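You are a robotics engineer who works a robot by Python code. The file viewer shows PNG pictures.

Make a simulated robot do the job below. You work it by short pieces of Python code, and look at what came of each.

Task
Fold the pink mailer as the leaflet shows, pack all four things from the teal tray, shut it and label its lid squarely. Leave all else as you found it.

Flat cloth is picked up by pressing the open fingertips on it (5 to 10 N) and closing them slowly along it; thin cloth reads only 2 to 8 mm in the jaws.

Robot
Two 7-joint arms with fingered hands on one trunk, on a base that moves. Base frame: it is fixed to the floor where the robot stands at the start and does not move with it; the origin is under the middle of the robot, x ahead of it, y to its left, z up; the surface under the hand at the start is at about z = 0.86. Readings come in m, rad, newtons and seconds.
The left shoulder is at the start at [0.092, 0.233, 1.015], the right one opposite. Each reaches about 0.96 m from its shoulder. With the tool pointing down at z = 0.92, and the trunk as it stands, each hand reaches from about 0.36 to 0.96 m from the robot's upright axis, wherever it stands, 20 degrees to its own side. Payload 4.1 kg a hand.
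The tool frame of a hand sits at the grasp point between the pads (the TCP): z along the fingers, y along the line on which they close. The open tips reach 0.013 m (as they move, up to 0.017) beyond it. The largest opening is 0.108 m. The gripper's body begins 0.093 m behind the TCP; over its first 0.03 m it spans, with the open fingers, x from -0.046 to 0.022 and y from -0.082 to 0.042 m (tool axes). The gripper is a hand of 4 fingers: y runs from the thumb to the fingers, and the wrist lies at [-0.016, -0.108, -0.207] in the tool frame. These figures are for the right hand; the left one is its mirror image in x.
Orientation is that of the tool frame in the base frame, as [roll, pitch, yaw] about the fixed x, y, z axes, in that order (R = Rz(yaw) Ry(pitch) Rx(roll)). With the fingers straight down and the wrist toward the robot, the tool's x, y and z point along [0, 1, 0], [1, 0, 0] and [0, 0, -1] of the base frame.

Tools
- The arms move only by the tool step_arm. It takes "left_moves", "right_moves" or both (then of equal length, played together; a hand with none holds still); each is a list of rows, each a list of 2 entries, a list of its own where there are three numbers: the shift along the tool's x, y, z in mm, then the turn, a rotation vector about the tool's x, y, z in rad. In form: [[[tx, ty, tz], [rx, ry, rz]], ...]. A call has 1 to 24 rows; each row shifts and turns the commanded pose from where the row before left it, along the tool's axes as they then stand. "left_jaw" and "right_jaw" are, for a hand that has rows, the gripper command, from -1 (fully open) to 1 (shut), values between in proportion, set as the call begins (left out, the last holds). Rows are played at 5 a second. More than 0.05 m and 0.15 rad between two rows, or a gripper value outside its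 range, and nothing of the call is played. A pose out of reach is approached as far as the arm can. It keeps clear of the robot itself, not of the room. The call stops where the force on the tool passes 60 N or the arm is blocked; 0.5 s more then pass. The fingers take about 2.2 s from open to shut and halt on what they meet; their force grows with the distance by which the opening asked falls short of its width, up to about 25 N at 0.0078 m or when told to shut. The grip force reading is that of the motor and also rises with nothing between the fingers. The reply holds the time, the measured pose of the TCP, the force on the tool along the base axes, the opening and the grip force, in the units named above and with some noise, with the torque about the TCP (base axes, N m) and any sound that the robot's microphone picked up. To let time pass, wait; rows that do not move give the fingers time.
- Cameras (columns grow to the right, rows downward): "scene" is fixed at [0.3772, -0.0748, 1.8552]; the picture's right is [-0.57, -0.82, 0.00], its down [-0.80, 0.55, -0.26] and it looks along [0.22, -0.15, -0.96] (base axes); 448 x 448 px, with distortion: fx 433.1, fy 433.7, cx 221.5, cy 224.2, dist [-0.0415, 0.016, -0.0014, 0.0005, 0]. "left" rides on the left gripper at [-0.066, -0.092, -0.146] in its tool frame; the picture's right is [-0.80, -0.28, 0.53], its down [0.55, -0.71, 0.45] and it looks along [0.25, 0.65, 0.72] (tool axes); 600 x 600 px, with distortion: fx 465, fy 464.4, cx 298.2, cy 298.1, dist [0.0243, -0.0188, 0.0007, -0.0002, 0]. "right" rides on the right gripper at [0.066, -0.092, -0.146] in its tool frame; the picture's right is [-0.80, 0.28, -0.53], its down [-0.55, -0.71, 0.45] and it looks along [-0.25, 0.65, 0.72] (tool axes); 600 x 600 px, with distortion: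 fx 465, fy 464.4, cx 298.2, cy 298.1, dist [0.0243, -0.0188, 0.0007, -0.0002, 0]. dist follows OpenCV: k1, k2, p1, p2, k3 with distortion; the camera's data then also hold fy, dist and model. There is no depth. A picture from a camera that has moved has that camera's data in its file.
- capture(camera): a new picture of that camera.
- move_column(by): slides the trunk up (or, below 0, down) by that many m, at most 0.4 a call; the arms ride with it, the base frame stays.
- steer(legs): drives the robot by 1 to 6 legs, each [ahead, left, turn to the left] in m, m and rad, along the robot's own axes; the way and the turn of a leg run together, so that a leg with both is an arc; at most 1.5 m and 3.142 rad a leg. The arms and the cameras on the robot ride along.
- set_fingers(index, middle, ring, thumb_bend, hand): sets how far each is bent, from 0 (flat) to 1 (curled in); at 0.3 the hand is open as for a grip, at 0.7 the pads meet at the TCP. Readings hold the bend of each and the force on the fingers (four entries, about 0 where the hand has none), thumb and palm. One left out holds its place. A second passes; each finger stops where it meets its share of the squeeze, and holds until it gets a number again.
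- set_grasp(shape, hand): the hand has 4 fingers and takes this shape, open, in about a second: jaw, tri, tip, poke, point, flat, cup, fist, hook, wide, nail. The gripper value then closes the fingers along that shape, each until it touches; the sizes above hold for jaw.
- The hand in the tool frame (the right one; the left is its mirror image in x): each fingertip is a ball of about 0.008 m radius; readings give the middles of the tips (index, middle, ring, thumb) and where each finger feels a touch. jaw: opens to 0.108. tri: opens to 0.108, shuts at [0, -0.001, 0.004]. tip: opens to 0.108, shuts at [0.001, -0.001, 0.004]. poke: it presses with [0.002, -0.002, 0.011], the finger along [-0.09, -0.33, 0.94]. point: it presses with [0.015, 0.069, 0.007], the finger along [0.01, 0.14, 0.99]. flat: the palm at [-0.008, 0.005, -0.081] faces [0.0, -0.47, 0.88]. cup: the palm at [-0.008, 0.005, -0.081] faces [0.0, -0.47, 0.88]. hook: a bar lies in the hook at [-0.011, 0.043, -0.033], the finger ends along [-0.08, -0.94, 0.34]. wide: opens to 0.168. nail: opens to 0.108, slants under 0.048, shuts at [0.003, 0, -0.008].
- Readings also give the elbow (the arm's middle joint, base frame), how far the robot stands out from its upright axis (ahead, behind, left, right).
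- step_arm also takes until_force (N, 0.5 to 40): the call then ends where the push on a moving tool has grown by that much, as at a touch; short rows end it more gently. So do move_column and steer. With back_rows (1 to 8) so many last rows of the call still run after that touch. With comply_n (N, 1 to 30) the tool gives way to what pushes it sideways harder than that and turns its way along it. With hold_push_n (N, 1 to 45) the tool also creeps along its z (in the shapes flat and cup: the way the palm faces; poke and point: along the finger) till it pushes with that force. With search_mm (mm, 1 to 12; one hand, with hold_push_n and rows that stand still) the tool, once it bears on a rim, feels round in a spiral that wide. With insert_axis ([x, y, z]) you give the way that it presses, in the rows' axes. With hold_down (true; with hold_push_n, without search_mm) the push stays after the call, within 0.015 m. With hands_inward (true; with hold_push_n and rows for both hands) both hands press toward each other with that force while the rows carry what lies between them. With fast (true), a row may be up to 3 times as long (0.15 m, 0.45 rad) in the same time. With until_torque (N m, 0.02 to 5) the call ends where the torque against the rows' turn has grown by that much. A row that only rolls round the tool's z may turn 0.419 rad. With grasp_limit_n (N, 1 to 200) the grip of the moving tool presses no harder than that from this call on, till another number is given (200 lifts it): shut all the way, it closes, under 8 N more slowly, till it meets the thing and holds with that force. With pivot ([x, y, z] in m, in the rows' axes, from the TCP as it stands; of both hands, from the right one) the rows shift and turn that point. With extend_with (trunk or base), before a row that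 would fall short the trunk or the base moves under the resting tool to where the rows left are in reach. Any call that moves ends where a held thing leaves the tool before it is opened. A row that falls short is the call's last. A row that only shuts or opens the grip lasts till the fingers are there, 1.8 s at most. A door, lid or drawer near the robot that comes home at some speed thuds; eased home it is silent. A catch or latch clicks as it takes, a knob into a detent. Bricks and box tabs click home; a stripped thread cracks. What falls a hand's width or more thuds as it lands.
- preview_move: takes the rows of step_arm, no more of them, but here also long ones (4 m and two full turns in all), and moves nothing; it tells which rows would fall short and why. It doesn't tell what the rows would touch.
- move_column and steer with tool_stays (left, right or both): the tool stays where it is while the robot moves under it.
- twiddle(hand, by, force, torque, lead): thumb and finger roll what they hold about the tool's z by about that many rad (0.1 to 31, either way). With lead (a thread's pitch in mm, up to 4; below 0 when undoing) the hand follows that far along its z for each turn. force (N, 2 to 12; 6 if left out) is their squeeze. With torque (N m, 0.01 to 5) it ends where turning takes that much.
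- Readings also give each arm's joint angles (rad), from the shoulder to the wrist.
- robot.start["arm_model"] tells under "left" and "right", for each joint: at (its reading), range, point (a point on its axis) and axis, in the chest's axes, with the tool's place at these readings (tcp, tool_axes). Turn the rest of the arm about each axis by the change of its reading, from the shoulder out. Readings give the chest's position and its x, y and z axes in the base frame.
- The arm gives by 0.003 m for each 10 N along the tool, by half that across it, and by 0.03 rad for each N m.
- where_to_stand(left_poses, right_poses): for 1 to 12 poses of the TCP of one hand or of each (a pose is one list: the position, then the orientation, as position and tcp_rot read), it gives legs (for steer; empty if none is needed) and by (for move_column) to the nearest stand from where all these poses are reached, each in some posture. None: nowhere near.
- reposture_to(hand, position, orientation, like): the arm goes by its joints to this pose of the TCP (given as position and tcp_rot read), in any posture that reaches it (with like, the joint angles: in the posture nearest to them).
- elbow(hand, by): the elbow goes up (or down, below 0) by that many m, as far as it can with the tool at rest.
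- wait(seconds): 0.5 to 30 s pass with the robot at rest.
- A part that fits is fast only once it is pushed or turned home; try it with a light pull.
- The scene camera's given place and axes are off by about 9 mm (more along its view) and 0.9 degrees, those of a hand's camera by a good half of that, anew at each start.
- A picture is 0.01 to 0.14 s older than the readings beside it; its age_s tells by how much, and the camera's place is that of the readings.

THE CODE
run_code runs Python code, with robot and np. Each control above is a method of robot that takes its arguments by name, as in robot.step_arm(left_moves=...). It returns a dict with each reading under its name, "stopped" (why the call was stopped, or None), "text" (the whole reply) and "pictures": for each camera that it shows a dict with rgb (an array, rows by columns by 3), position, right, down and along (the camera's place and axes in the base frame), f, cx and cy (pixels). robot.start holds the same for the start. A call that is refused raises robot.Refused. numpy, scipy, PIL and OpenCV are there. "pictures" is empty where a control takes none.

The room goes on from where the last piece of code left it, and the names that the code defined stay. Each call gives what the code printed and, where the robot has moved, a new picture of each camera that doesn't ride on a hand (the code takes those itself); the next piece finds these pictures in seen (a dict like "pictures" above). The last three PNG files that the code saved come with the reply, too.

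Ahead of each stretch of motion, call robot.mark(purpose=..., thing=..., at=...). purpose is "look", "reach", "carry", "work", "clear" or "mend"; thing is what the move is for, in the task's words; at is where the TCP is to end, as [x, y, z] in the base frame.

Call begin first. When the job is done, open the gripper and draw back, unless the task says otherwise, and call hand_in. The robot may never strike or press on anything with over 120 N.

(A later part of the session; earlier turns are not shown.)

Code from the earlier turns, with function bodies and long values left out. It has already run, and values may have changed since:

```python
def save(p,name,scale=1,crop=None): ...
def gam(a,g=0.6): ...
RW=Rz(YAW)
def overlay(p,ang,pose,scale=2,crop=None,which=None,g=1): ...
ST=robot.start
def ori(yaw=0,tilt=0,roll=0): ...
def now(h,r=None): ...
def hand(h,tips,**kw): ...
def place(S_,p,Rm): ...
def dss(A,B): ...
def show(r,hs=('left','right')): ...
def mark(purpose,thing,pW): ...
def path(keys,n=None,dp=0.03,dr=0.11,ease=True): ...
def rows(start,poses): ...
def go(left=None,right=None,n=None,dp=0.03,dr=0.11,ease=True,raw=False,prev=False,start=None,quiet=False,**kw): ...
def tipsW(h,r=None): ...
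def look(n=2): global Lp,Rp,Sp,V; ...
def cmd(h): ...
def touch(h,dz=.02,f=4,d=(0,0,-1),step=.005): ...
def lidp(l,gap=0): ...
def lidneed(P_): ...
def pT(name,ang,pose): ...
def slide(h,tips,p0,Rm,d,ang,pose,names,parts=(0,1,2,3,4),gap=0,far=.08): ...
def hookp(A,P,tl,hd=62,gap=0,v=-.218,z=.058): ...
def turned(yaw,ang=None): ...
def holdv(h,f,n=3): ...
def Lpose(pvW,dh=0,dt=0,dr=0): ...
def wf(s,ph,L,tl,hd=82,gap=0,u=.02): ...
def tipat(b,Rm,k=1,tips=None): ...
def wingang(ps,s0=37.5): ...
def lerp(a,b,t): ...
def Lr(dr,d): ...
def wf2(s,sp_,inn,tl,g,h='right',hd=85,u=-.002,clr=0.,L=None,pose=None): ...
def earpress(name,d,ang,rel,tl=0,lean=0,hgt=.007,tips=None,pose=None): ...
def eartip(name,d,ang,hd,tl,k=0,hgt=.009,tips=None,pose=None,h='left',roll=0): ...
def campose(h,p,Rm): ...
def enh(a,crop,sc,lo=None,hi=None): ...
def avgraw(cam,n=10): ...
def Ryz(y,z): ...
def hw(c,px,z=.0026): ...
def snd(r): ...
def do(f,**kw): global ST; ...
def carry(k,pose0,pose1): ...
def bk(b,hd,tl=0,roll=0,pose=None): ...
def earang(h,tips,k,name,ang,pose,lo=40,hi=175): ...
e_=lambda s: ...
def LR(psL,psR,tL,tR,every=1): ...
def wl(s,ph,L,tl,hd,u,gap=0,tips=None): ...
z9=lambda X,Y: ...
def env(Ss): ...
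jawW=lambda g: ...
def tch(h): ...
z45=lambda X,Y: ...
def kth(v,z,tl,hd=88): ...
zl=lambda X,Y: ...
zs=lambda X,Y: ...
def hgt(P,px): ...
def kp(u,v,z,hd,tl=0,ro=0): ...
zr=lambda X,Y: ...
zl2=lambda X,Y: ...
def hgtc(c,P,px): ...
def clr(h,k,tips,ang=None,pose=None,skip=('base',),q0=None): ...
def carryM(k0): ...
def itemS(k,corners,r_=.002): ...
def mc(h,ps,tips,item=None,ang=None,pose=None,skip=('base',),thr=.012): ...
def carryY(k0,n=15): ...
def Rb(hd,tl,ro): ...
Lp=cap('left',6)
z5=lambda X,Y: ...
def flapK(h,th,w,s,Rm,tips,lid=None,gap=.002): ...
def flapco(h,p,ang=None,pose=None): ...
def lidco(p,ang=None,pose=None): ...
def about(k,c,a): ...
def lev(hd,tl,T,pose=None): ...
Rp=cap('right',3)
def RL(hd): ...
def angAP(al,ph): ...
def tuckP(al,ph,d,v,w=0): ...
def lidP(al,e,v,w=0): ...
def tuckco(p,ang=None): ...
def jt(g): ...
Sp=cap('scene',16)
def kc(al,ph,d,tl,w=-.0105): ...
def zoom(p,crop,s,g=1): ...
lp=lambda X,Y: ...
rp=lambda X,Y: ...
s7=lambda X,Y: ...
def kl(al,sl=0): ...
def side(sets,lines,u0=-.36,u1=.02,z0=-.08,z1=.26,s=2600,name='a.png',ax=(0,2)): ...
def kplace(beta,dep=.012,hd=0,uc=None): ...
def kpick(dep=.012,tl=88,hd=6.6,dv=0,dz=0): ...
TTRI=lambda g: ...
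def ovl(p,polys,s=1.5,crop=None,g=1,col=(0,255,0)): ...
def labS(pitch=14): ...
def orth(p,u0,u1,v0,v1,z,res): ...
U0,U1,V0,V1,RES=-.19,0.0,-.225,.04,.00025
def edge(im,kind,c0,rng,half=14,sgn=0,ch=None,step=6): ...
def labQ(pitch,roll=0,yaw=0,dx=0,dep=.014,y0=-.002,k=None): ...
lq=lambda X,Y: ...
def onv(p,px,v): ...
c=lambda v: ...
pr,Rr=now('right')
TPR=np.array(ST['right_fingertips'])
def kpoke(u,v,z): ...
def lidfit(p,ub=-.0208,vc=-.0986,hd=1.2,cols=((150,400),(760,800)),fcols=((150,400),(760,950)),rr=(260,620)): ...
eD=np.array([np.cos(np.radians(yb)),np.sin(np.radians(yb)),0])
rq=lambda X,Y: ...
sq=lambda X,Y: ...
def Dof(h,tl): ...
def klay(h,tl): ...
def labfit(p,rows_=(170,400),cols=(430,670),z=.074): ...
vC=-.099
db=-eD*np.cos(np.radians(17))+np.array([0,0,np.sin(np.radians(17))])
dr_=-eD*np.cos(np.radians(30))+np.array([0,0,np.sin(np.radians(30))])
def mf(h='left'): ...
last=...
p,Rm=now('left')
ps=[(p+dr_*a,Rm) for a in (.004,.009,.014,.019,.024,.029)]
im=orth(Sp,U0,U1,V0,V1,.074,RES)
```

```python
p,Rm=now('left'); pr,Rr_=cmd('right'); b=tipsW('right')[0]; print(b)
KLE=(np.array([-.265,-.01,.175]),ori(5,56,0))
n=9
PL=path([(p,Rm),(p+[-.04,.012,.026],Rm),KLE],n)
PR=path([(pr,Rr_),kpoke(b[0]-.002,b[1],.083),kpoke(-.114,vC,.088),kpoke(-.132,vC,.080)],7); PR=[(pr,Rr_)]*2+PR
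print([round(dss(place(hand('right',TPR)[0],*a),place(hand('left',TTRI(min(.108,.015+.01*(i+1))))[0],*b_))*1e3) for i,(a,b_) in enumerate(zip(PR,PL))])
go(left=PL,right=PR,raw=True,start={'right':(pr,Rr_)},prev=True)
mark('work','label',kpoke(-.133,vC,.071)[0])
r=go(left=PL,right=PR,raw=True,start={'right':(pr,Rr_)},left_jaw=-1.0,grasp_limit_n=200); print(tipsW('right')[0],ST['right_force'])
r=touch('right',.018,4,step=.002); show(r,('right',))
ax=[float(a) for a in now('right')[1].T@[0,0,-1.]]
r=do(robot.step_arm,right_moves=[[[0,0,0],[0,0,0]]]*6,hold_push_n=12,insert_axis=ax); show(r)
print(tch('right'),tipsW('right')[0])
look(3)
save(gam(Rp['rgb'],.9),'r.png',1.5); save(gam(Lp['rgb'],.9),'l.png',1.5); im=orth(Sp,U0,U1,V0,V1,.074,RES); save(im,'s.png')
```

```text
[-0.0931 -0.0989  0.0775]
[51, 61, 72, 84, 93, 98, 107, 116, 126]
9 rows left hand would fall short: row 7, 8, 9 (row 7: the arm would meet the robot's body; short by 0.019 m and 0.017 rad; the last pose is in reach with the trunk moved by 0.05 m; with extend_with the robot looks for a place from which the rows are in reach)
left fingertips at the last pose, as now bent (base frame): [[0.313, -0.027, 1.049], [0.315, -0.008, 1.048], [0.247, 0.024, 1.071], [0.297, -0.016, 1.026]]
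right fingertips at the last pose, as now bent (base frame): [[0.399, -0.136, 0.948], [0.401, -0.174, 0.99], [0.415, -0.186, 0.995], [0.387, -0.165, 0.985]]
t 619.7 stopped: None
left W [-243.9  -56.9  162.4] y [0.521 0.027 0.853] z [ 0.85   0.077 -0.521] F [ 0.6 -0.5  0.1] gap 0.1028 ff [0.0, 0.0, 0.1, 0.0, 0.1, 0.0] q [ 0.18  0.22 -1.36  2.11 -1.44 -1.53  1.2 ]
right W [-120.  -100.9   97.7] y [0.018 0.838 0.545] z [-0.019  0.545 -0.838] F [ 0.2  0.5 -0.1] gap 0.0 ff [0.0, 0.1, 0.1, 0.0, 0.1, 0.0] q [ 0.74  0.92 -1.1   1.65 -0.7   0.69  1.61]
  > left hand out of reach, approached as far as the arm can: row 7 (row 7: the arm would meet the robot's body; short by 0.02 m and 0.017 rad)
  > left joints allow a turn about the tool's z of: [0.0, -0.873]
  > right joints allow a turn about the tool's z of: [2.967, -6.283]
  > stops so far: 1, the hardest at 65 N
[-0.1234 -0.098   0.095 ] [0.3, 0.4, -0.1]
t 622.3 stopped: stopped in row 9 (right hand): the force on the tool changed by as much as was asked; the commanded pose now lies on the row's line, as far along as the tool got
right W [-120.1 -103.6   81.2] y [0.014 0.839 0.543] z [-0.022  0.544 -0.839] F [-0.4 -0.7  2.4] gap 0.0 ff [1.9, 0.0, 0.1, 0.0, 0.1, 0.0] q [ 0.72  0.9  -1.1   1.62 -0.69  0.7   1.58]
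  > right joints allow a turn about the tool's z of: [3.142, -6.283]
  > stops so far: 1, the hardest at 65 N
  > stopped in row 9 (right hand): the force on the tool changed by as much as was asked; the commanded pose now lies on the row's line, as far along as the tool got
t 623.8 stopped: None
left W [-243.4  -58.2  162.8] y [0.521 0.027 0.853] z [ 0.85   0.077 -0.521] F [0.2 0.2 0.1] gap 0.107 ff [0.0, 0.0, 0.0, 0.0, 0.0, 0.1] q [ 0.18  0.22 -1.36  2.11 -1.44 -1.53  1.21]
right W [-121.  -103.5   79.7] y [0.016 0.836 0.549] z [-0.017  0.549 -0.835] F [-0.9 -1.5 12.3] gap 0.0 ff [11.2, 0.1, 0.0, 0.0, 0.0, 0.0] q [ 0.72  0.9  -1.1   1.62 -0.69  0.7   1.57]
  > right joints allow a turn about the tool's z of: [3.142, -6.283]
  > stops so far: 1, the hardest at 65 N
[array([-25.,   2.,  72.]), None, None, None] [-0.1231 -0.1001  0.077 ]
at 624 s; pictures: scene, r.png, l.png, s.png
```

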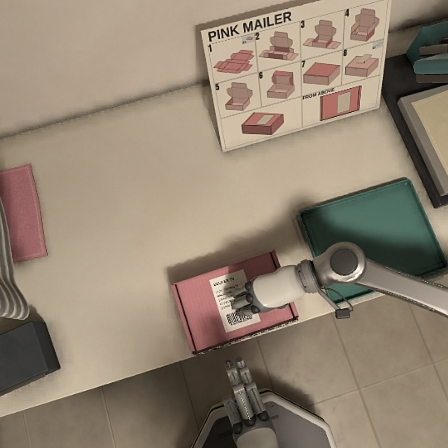

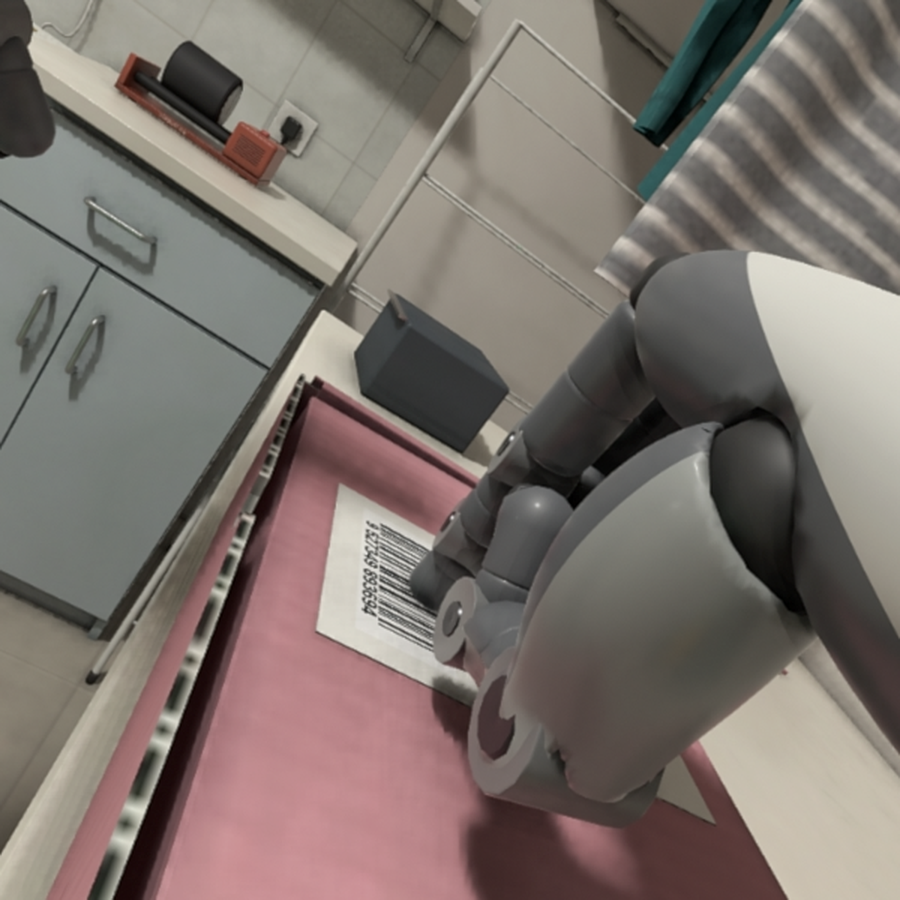

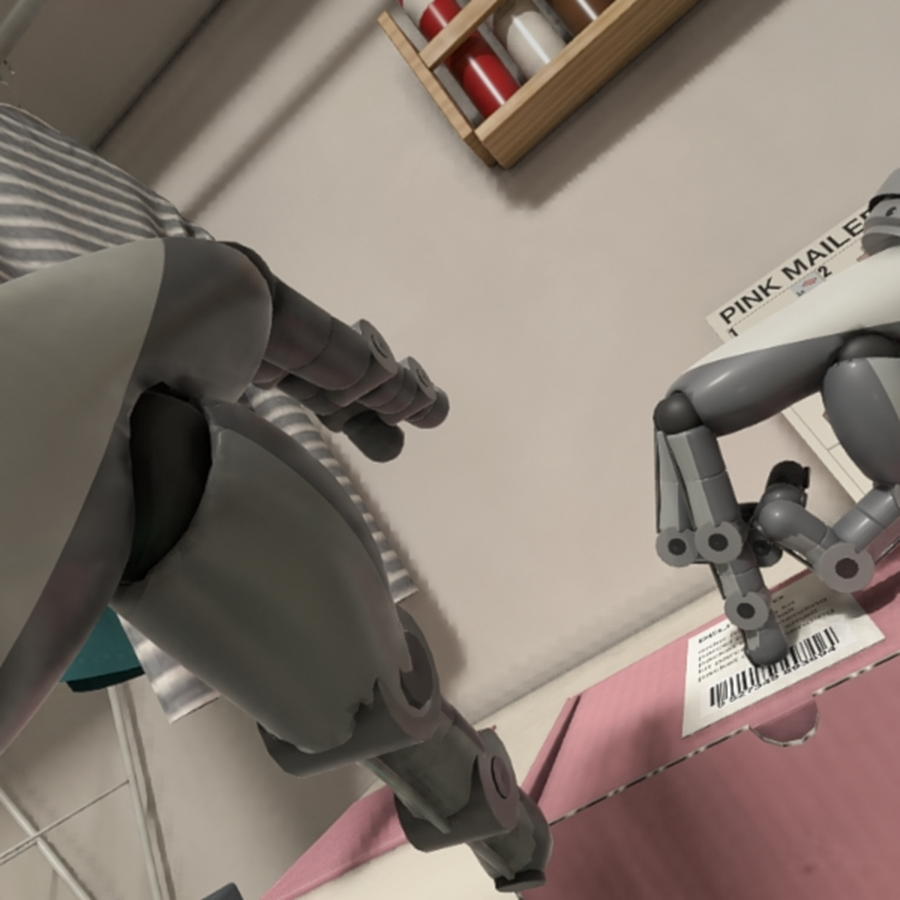

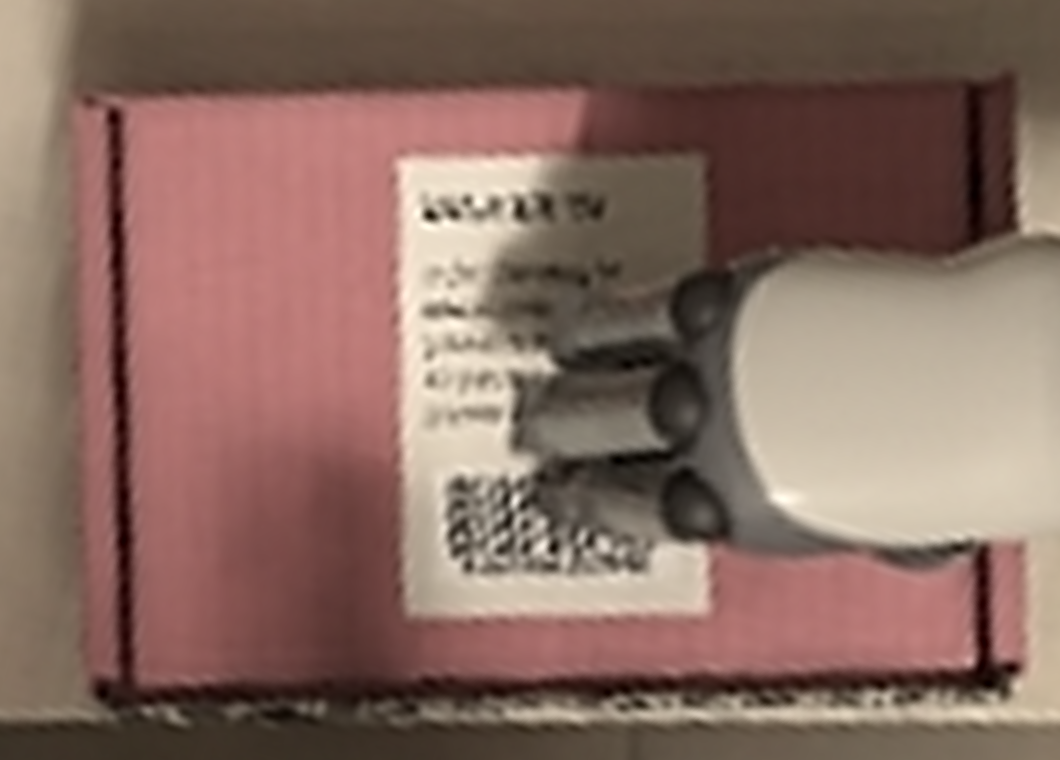

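```python
pr,Rr_=cmd('right'); b=tipsW('right')[0]
ps=path([(pr,Rr_),kpoke(b[0]-.002,b[1],.080),kpoke(-.135,vC,.082),kpoke(-.1405,vC,.077)],5)
mark('work','label',kpoke(-.141,vC,.070)[0])
r=go(right=ps,raw=True,start={'right':(pr,Rr_)},quiet=True); print(tipsW('right')[0],ST['right_force'])
look(2); save(zoom(Rp,(170,290,400,500),4,.9),'a.png')
r=touch('right',.016,4,step=.002); show(r,('right',))
ax=[float(a) for a in now('right')[1].T@[0,0,-1.]]
r=do(robot.step_arm,right_moves=[[[0,0,0],[0,0,0]]]*6,hold_push_n=12,insert_axis=ax); show(r,('right',))
print(tch('right'),tipsW('right')[0])
look(3)
save(zoom(Rp,(170,290,400,500),4,.9),'r.png'); im=orth(Sp,U0,U1,V0,V1,.074,RES); save(im,'s.png')
```

```text
[-0.1417 -0.0999  0.0815] [0.3, -0.7, -0.6]
t 626.8 stopped: stopped in row 5 (right hand): the force on the tool changed by as much as was asked; the commanded pose now lies on the row's line, as far along as the tool got
right W [-138.6 -103.2   81. ] y [0.013 0.84  0.542] z [-0.016  0.542 -0.84 ] F [-0.8  0.1  0.2] gap 0.0 ff [1.4, 0.1, 0.0, 0.0, 0.0, 0.0] q [ 0.7   0.93 -1.11  1.69 -0.71  0.66  1.59]
  > right joints allow a turn about the tool's z of: [2.967, -6.283]
  > stops so far: 1, the hardest at 65 N
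  > stopped in row 5 (right hand): the force on the tool changed by as much as was asked; the commanded pose now lies on the row's line, as far along as the tool got
t 628.3 stopped: None
right W [-139.5 -101.5   80.1] y [0.013 0.838 0.546] z [-0.015  0.546 -0.838] F [ 0.9  3.3 13.3] gap 0.0 ff [12.8, 0.0, 0.1, 0.0, 0.0, 0.0] q [ 0.7   0.92 -1.11  1.68 -0.71  0.66  1.58]
  > right joints allow a turn about the tool's z of: [2.967, -6.283]
  > stops so far: 1, the hardest at 65 N
[array([-45.,   1.,  74.]), None, None, None] [-0.1416 -0.0982  0.0781]
at 628 s; pictures: scene, a.png, r.png, s.png
```

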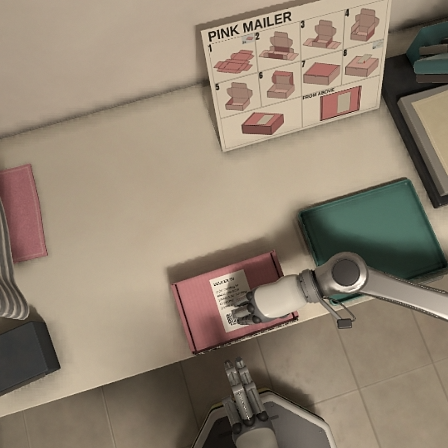

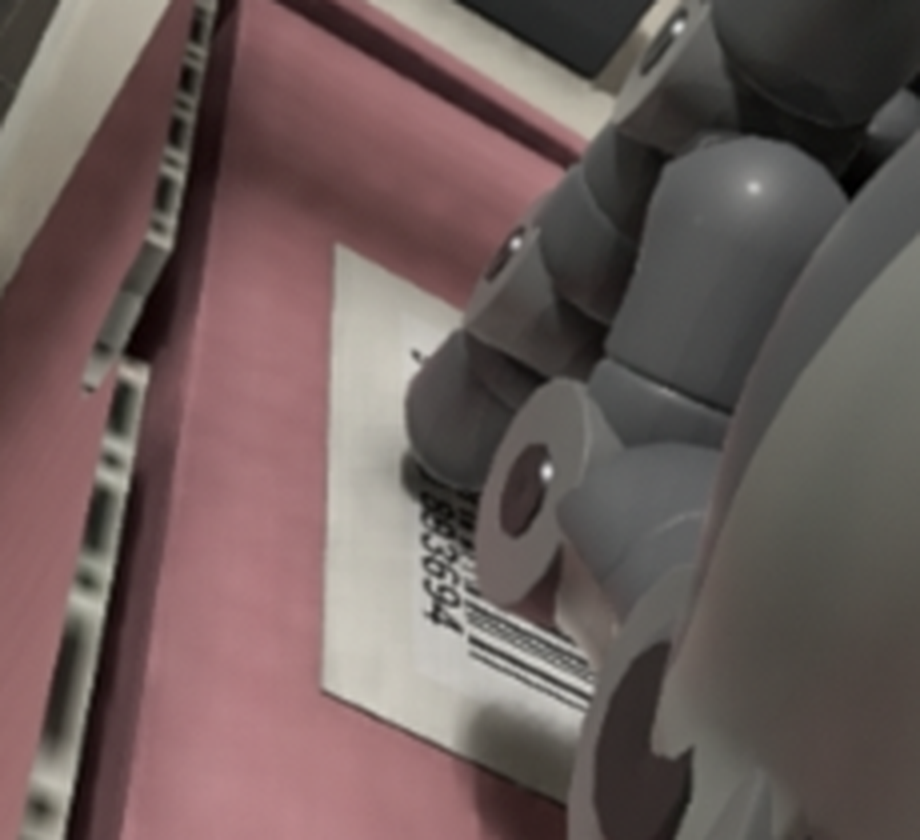

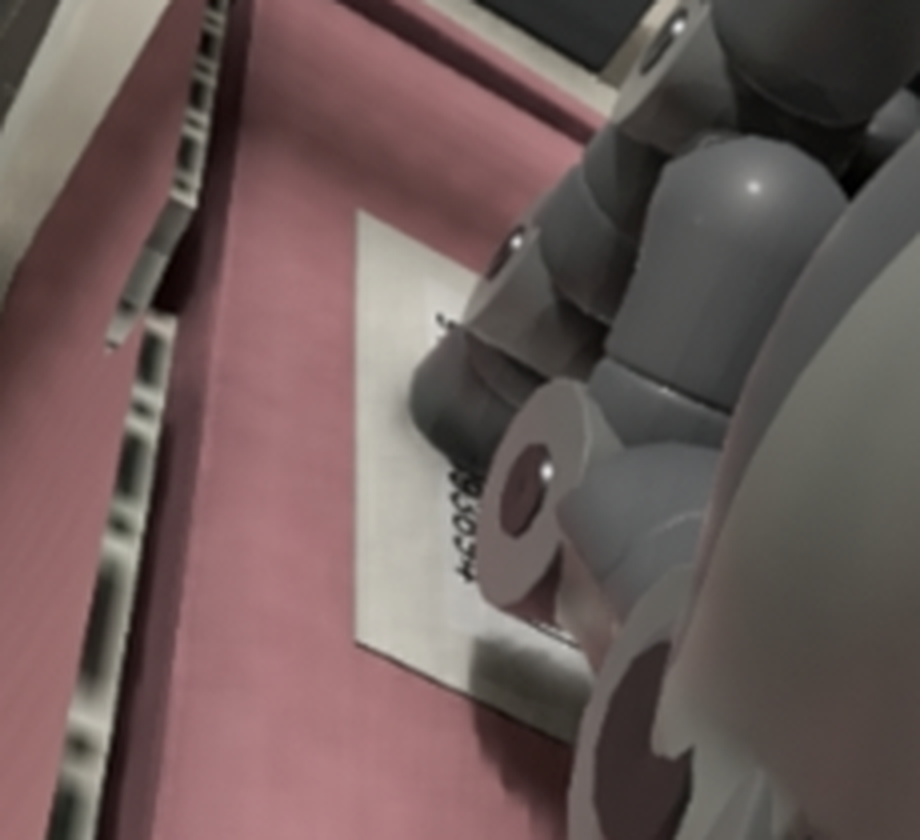

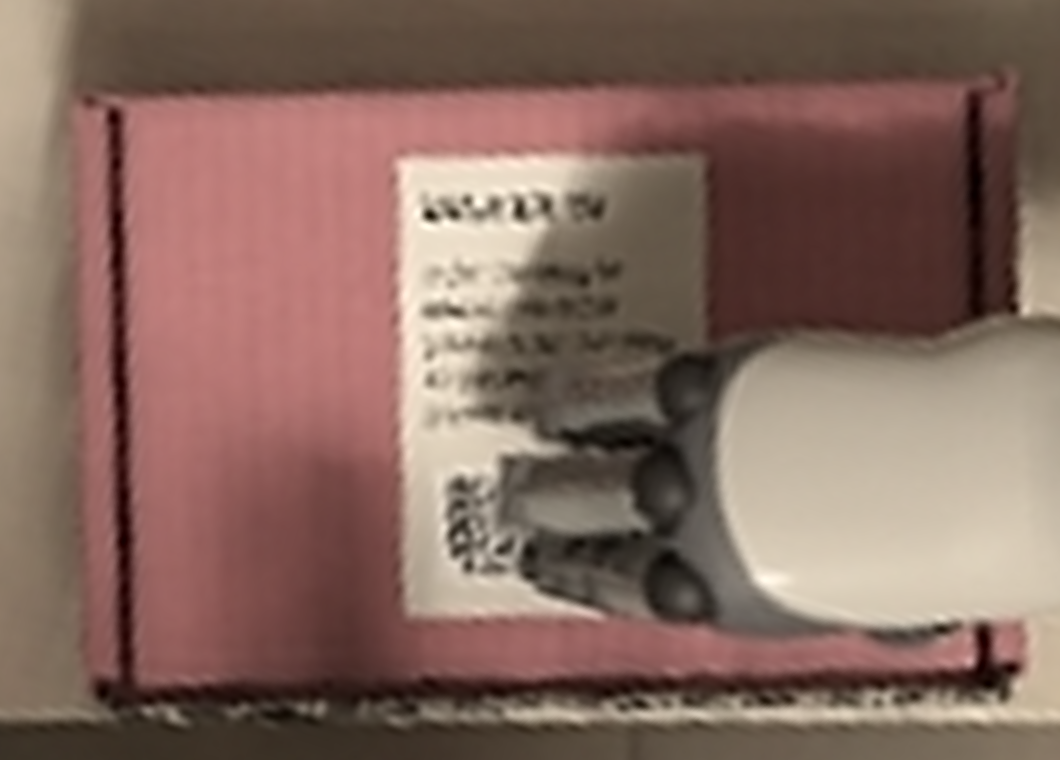

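```python
pr,Rr_=cmd('right'); p0=now('right')[0]
KRE=(np.array([-.115,-.25,.2]),ori(88,30,0))
PR=path([(pr,Rr_),(p0+[0,-.001,.022],Rr),(p0+[.008,-.05,.075],lerp((pr,Rr),KRE,.5)[1]),KRE],10)
mc('right',PR,TPR,thr=.015)
mv=rows((pr,Rr_),PR); t=robot.preview_move(right_moves=mv)['text']; print(t)
if 'every row is in reach' in t:
    mark('clear','pink mailer',KRE[0])
    r=go(right=PR,raw=True,start={'right':(pr,Rr_)})
    r=do(robot.set_grasp,shape='jaw',hand='right'); show(r)
look(5)
save(gam(Rp['rgb'],.9),'r.png',1.5); save(gam(Lp['rgb'],.9),'l.png',1.5); im=orth(Sp,U0,U1,V0,V1,.073,RES); save(im,'s.png')
```

```text
0 hand:lid 9
every row is in reach
right fingertips at the last pose, as now bent (base frame): [[0.373, -0.283, 1.056], [0.374, -0.318, 1.101], [0.388, -0.33, 1.106], [0.36, -0.309, 1.095]]
t 630.8 stopped: None
right W [-115.1 -250.   199.7] y [0.034 0.87  0.492] z [ 0.018  0.492 -0.87 ] F [-1.1 -0.5 -0.4] gap 0.0 ff [0.0, 0.0, 0.1, 0.0, 0.0, 0.0] q [ 0.74  1.27 -0.97  1.72 -0.54  0.91  1.61]
  > right joints allow a turn about the tool's z of: [1.047, -5.061]
  > stops so far: 1, the hardest at 65 N
t 631.7 stopped: None
left W [-243.   -57.   162.9] y [0.521 0.027 0.853] z [ 0.85   0.077 -0.521] F [ 0.1 -0.1  0.2] gap 0.107 ff [0.0, 0.0, 0.1, 0.0, 0.0, 0.0] q [ 0.18  0.22 -1.36  2.11 -1.44 -1.53  1.2 ]
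right W [-115.  -249.6  199.6] y [0.034 0.87  0.492] z [ 0.018  0.492 -0.87 ] F [ 0.3 -0.2  0.3] gap 0.1033 ff [0.1, 0.0, 0.0, 0.0, 0.0, 0.0] q [ 0.75  1.27 -0.97  1.72 -0.55  0.91  1.61]
  > stops so far: 1, the hardest at 65 N
at 632 s; pictures: scene, r.png, l.png, s.png
```

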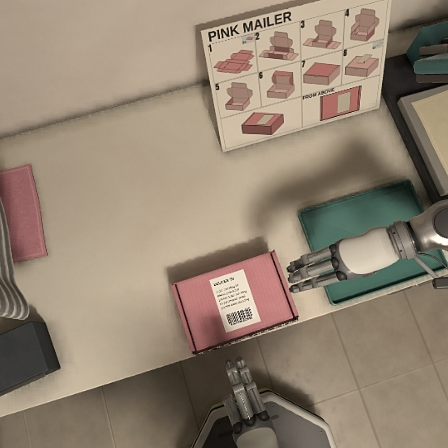

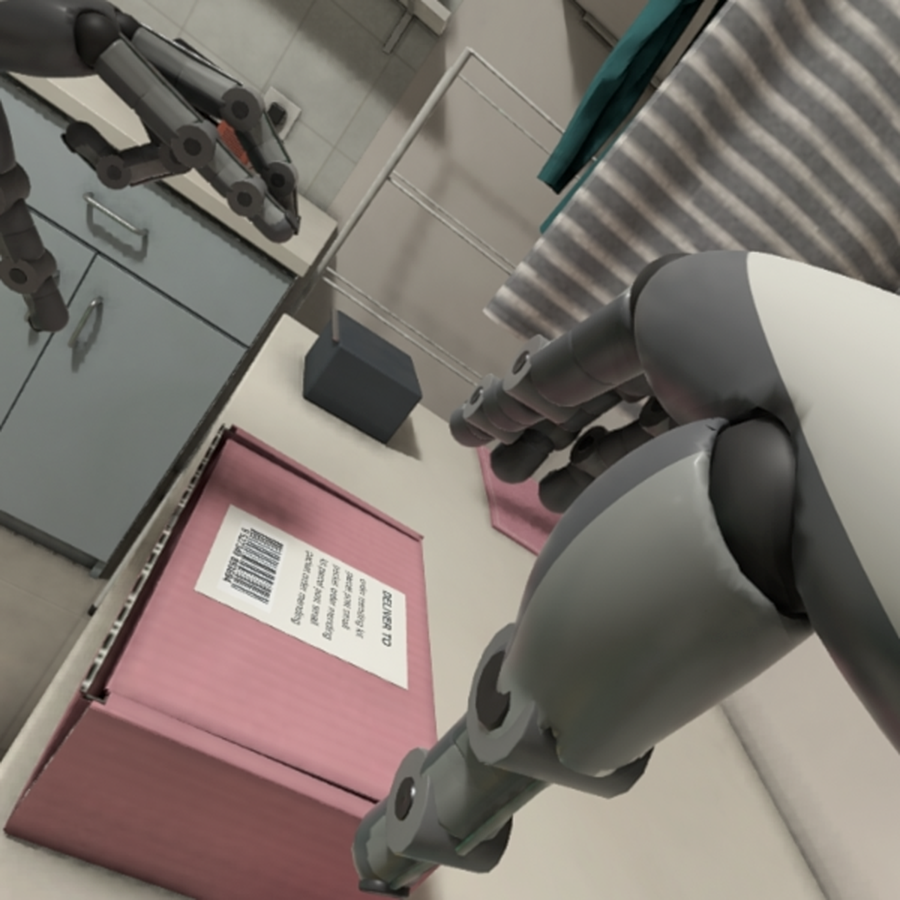

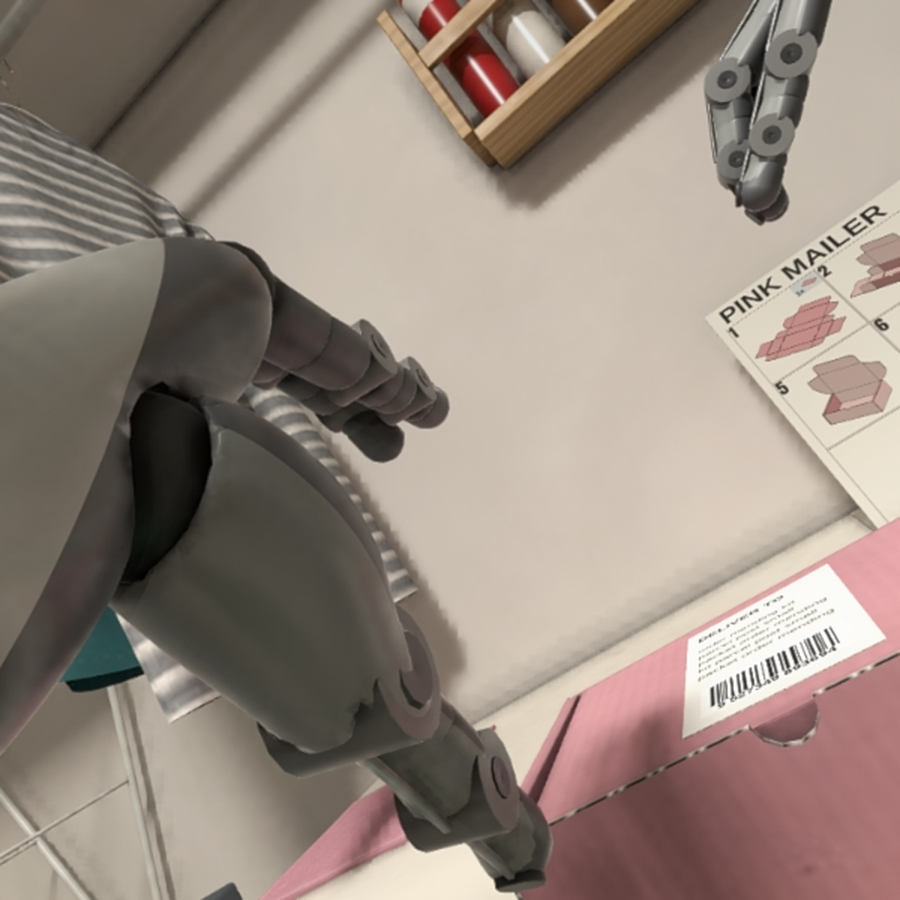

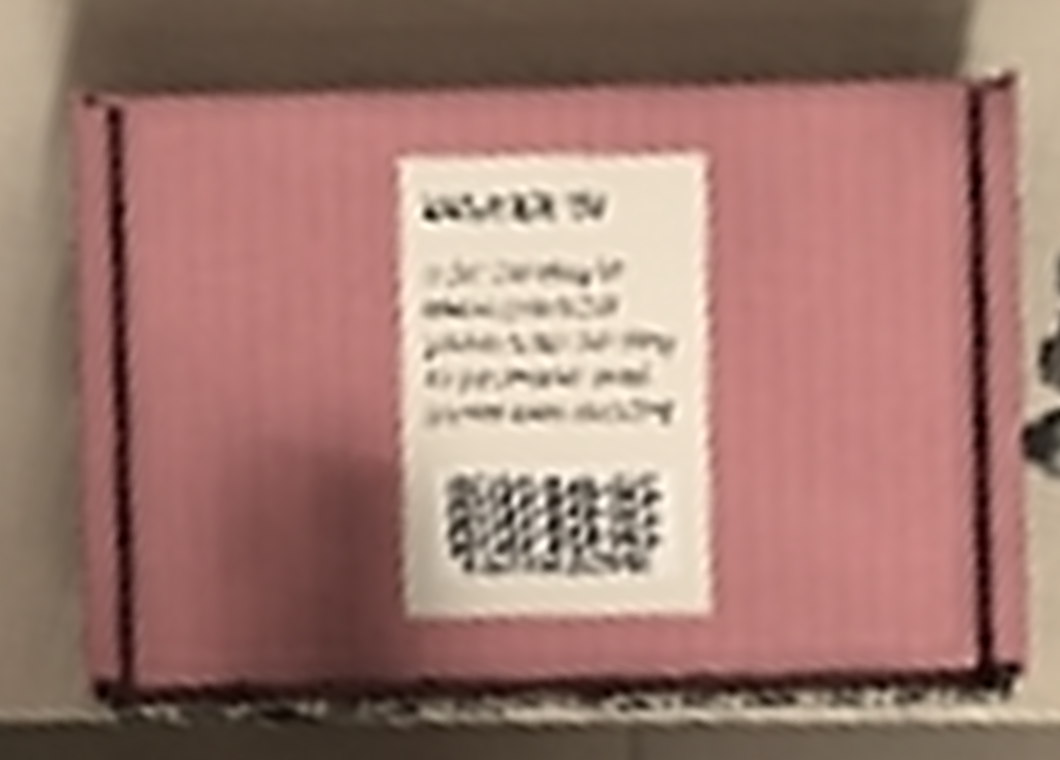

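```python
R0_=Rp; r=do(robot.wait,seconds=4); look(6)
LIDC,LIDY=lidfit(Sp,ub=-.0215,vc=-.0978,hd=1.3,cols=((150,450),(600,950)),fcols=((150,450),(600,950)),rr=(130,630)); print(LIDC,LIDY)
FT=np.r_[LIDC,.0735]+eD*.0575
labfit(Sp,rows_=(180,590),z=.073)
im=orth(Sp,U0,U1,V0,V1,.073,RES); e=edge(im,'h',614,(430,680),ch=(0,1,0),sgn=-1); print('near edge',U1-e[1]*RES,np.degrees(-e[2]))
print('change in 4 s',np.abs(Rp['rgb'].astype(float)-R0_['rgb'])[280:600,0:230].mean())
a=robot.start['pictures']['scene']['rgb']; save(np.concatenate([a,Sp['rgb'].astype(np.uint8)],1),'s.png',1.6)
POSE=[LIDC[0]-.0022,LIDC[1],np.radians(LIDY)]; ANG=angAP(-1.3,88)
save(overlay(Rp,ANG,POSE,2.8,(0,270,320,600),g=.8),'r.png'); save(zoom(Rp,(0,400,160,600),5,.7),'a.png')
```

```text
lid back -0.0221 front -0.1692 left 0.0082 right -0.2032 headings [1.17 1.04 1.27 1.02]
[-0.0957 -0.0975] 1.1258753234186696
label far edge -0.0389 (want -0.0382) middle v -0.0986 (want -0.0975) width 0.0765 headings [0.64 0.6  0.55] want 1.13
near edge -0.15375200631485123 0.8277347619385139
change in 4 s 1.1643885869565218
at 636 s; pictures: scene, s.png, r.png, a.png
```

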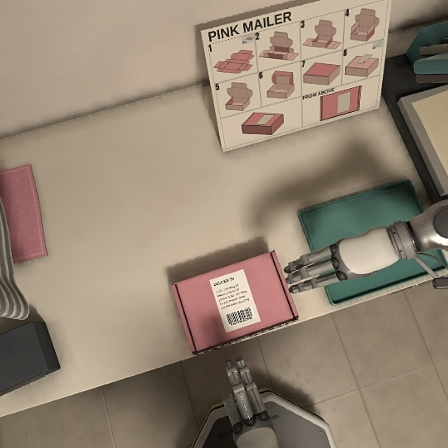

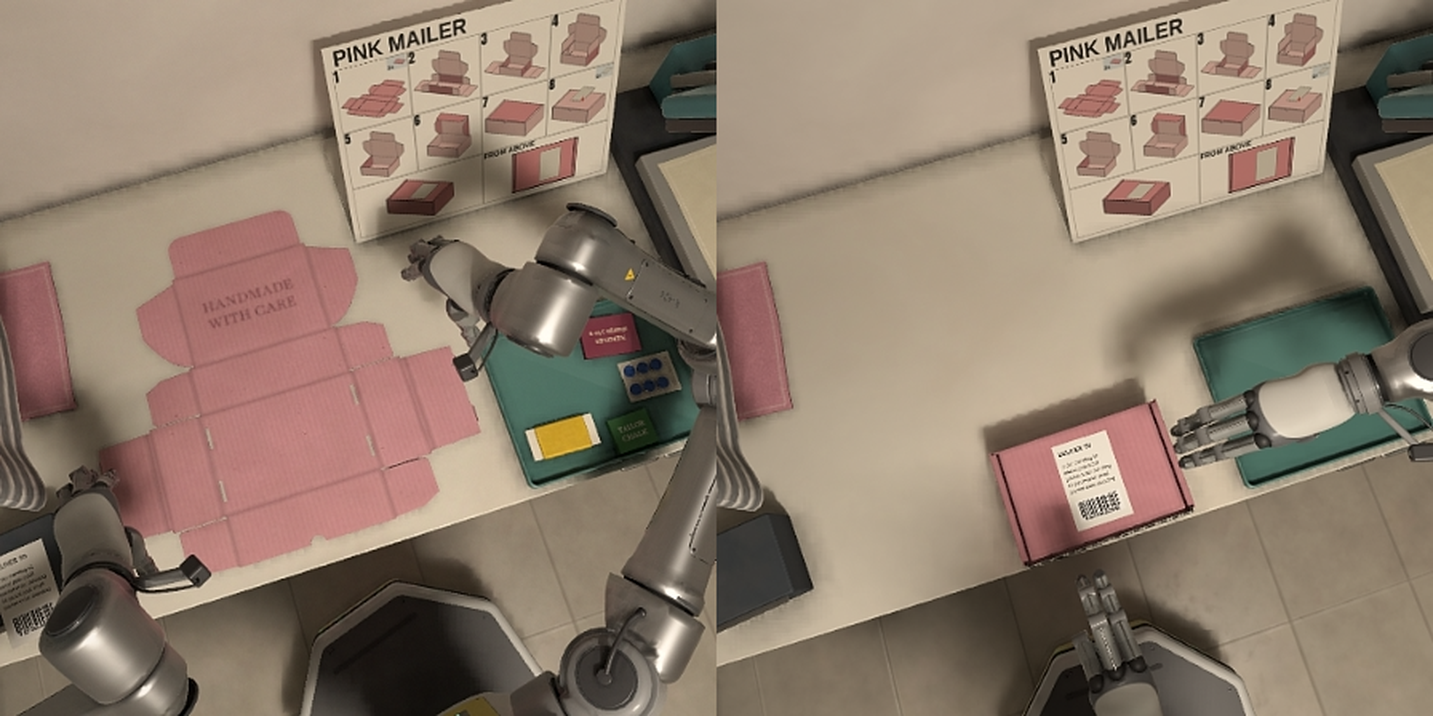

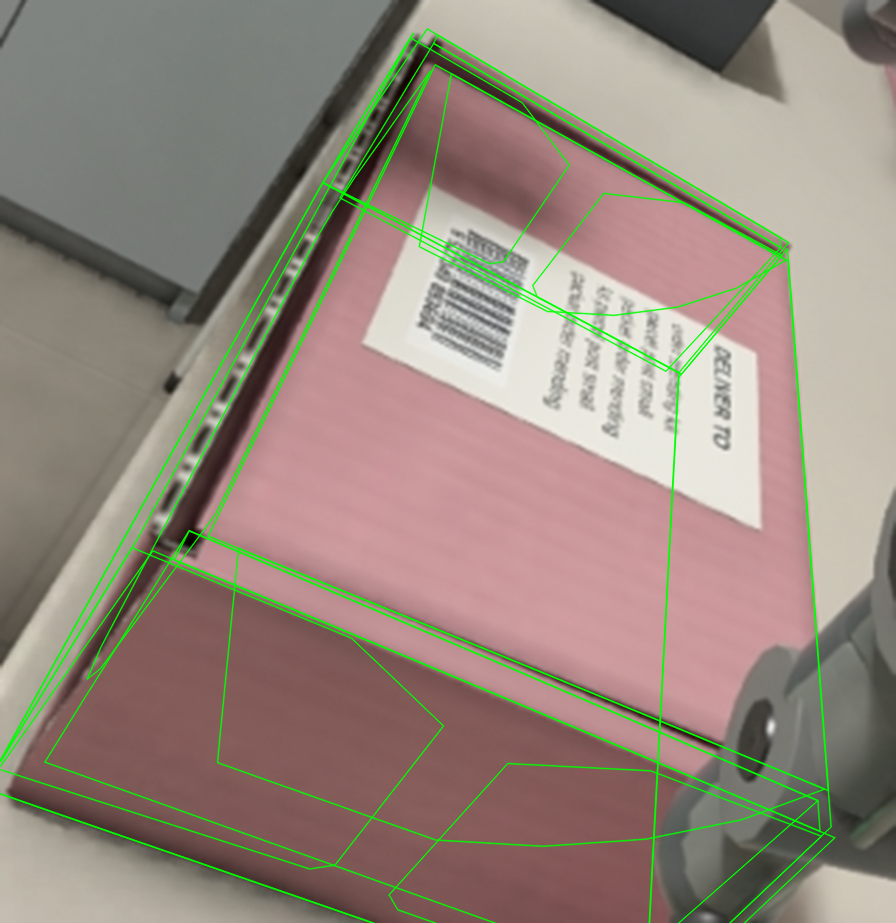

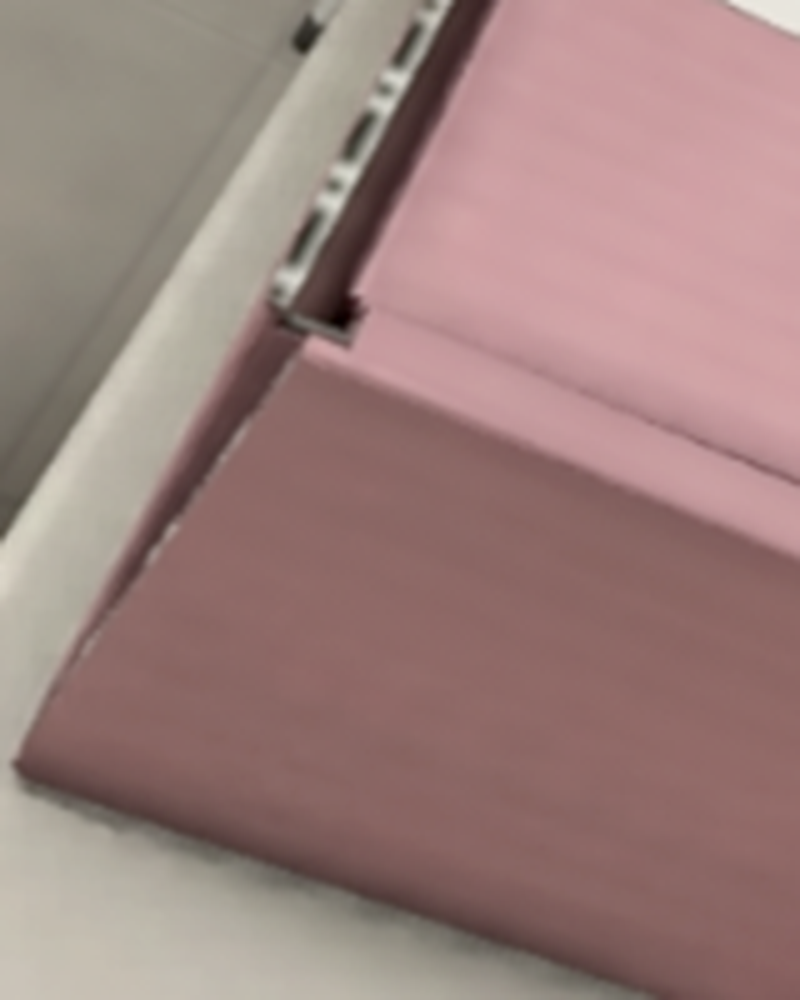

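Request:
hand_in()

```text
Handed in.
```

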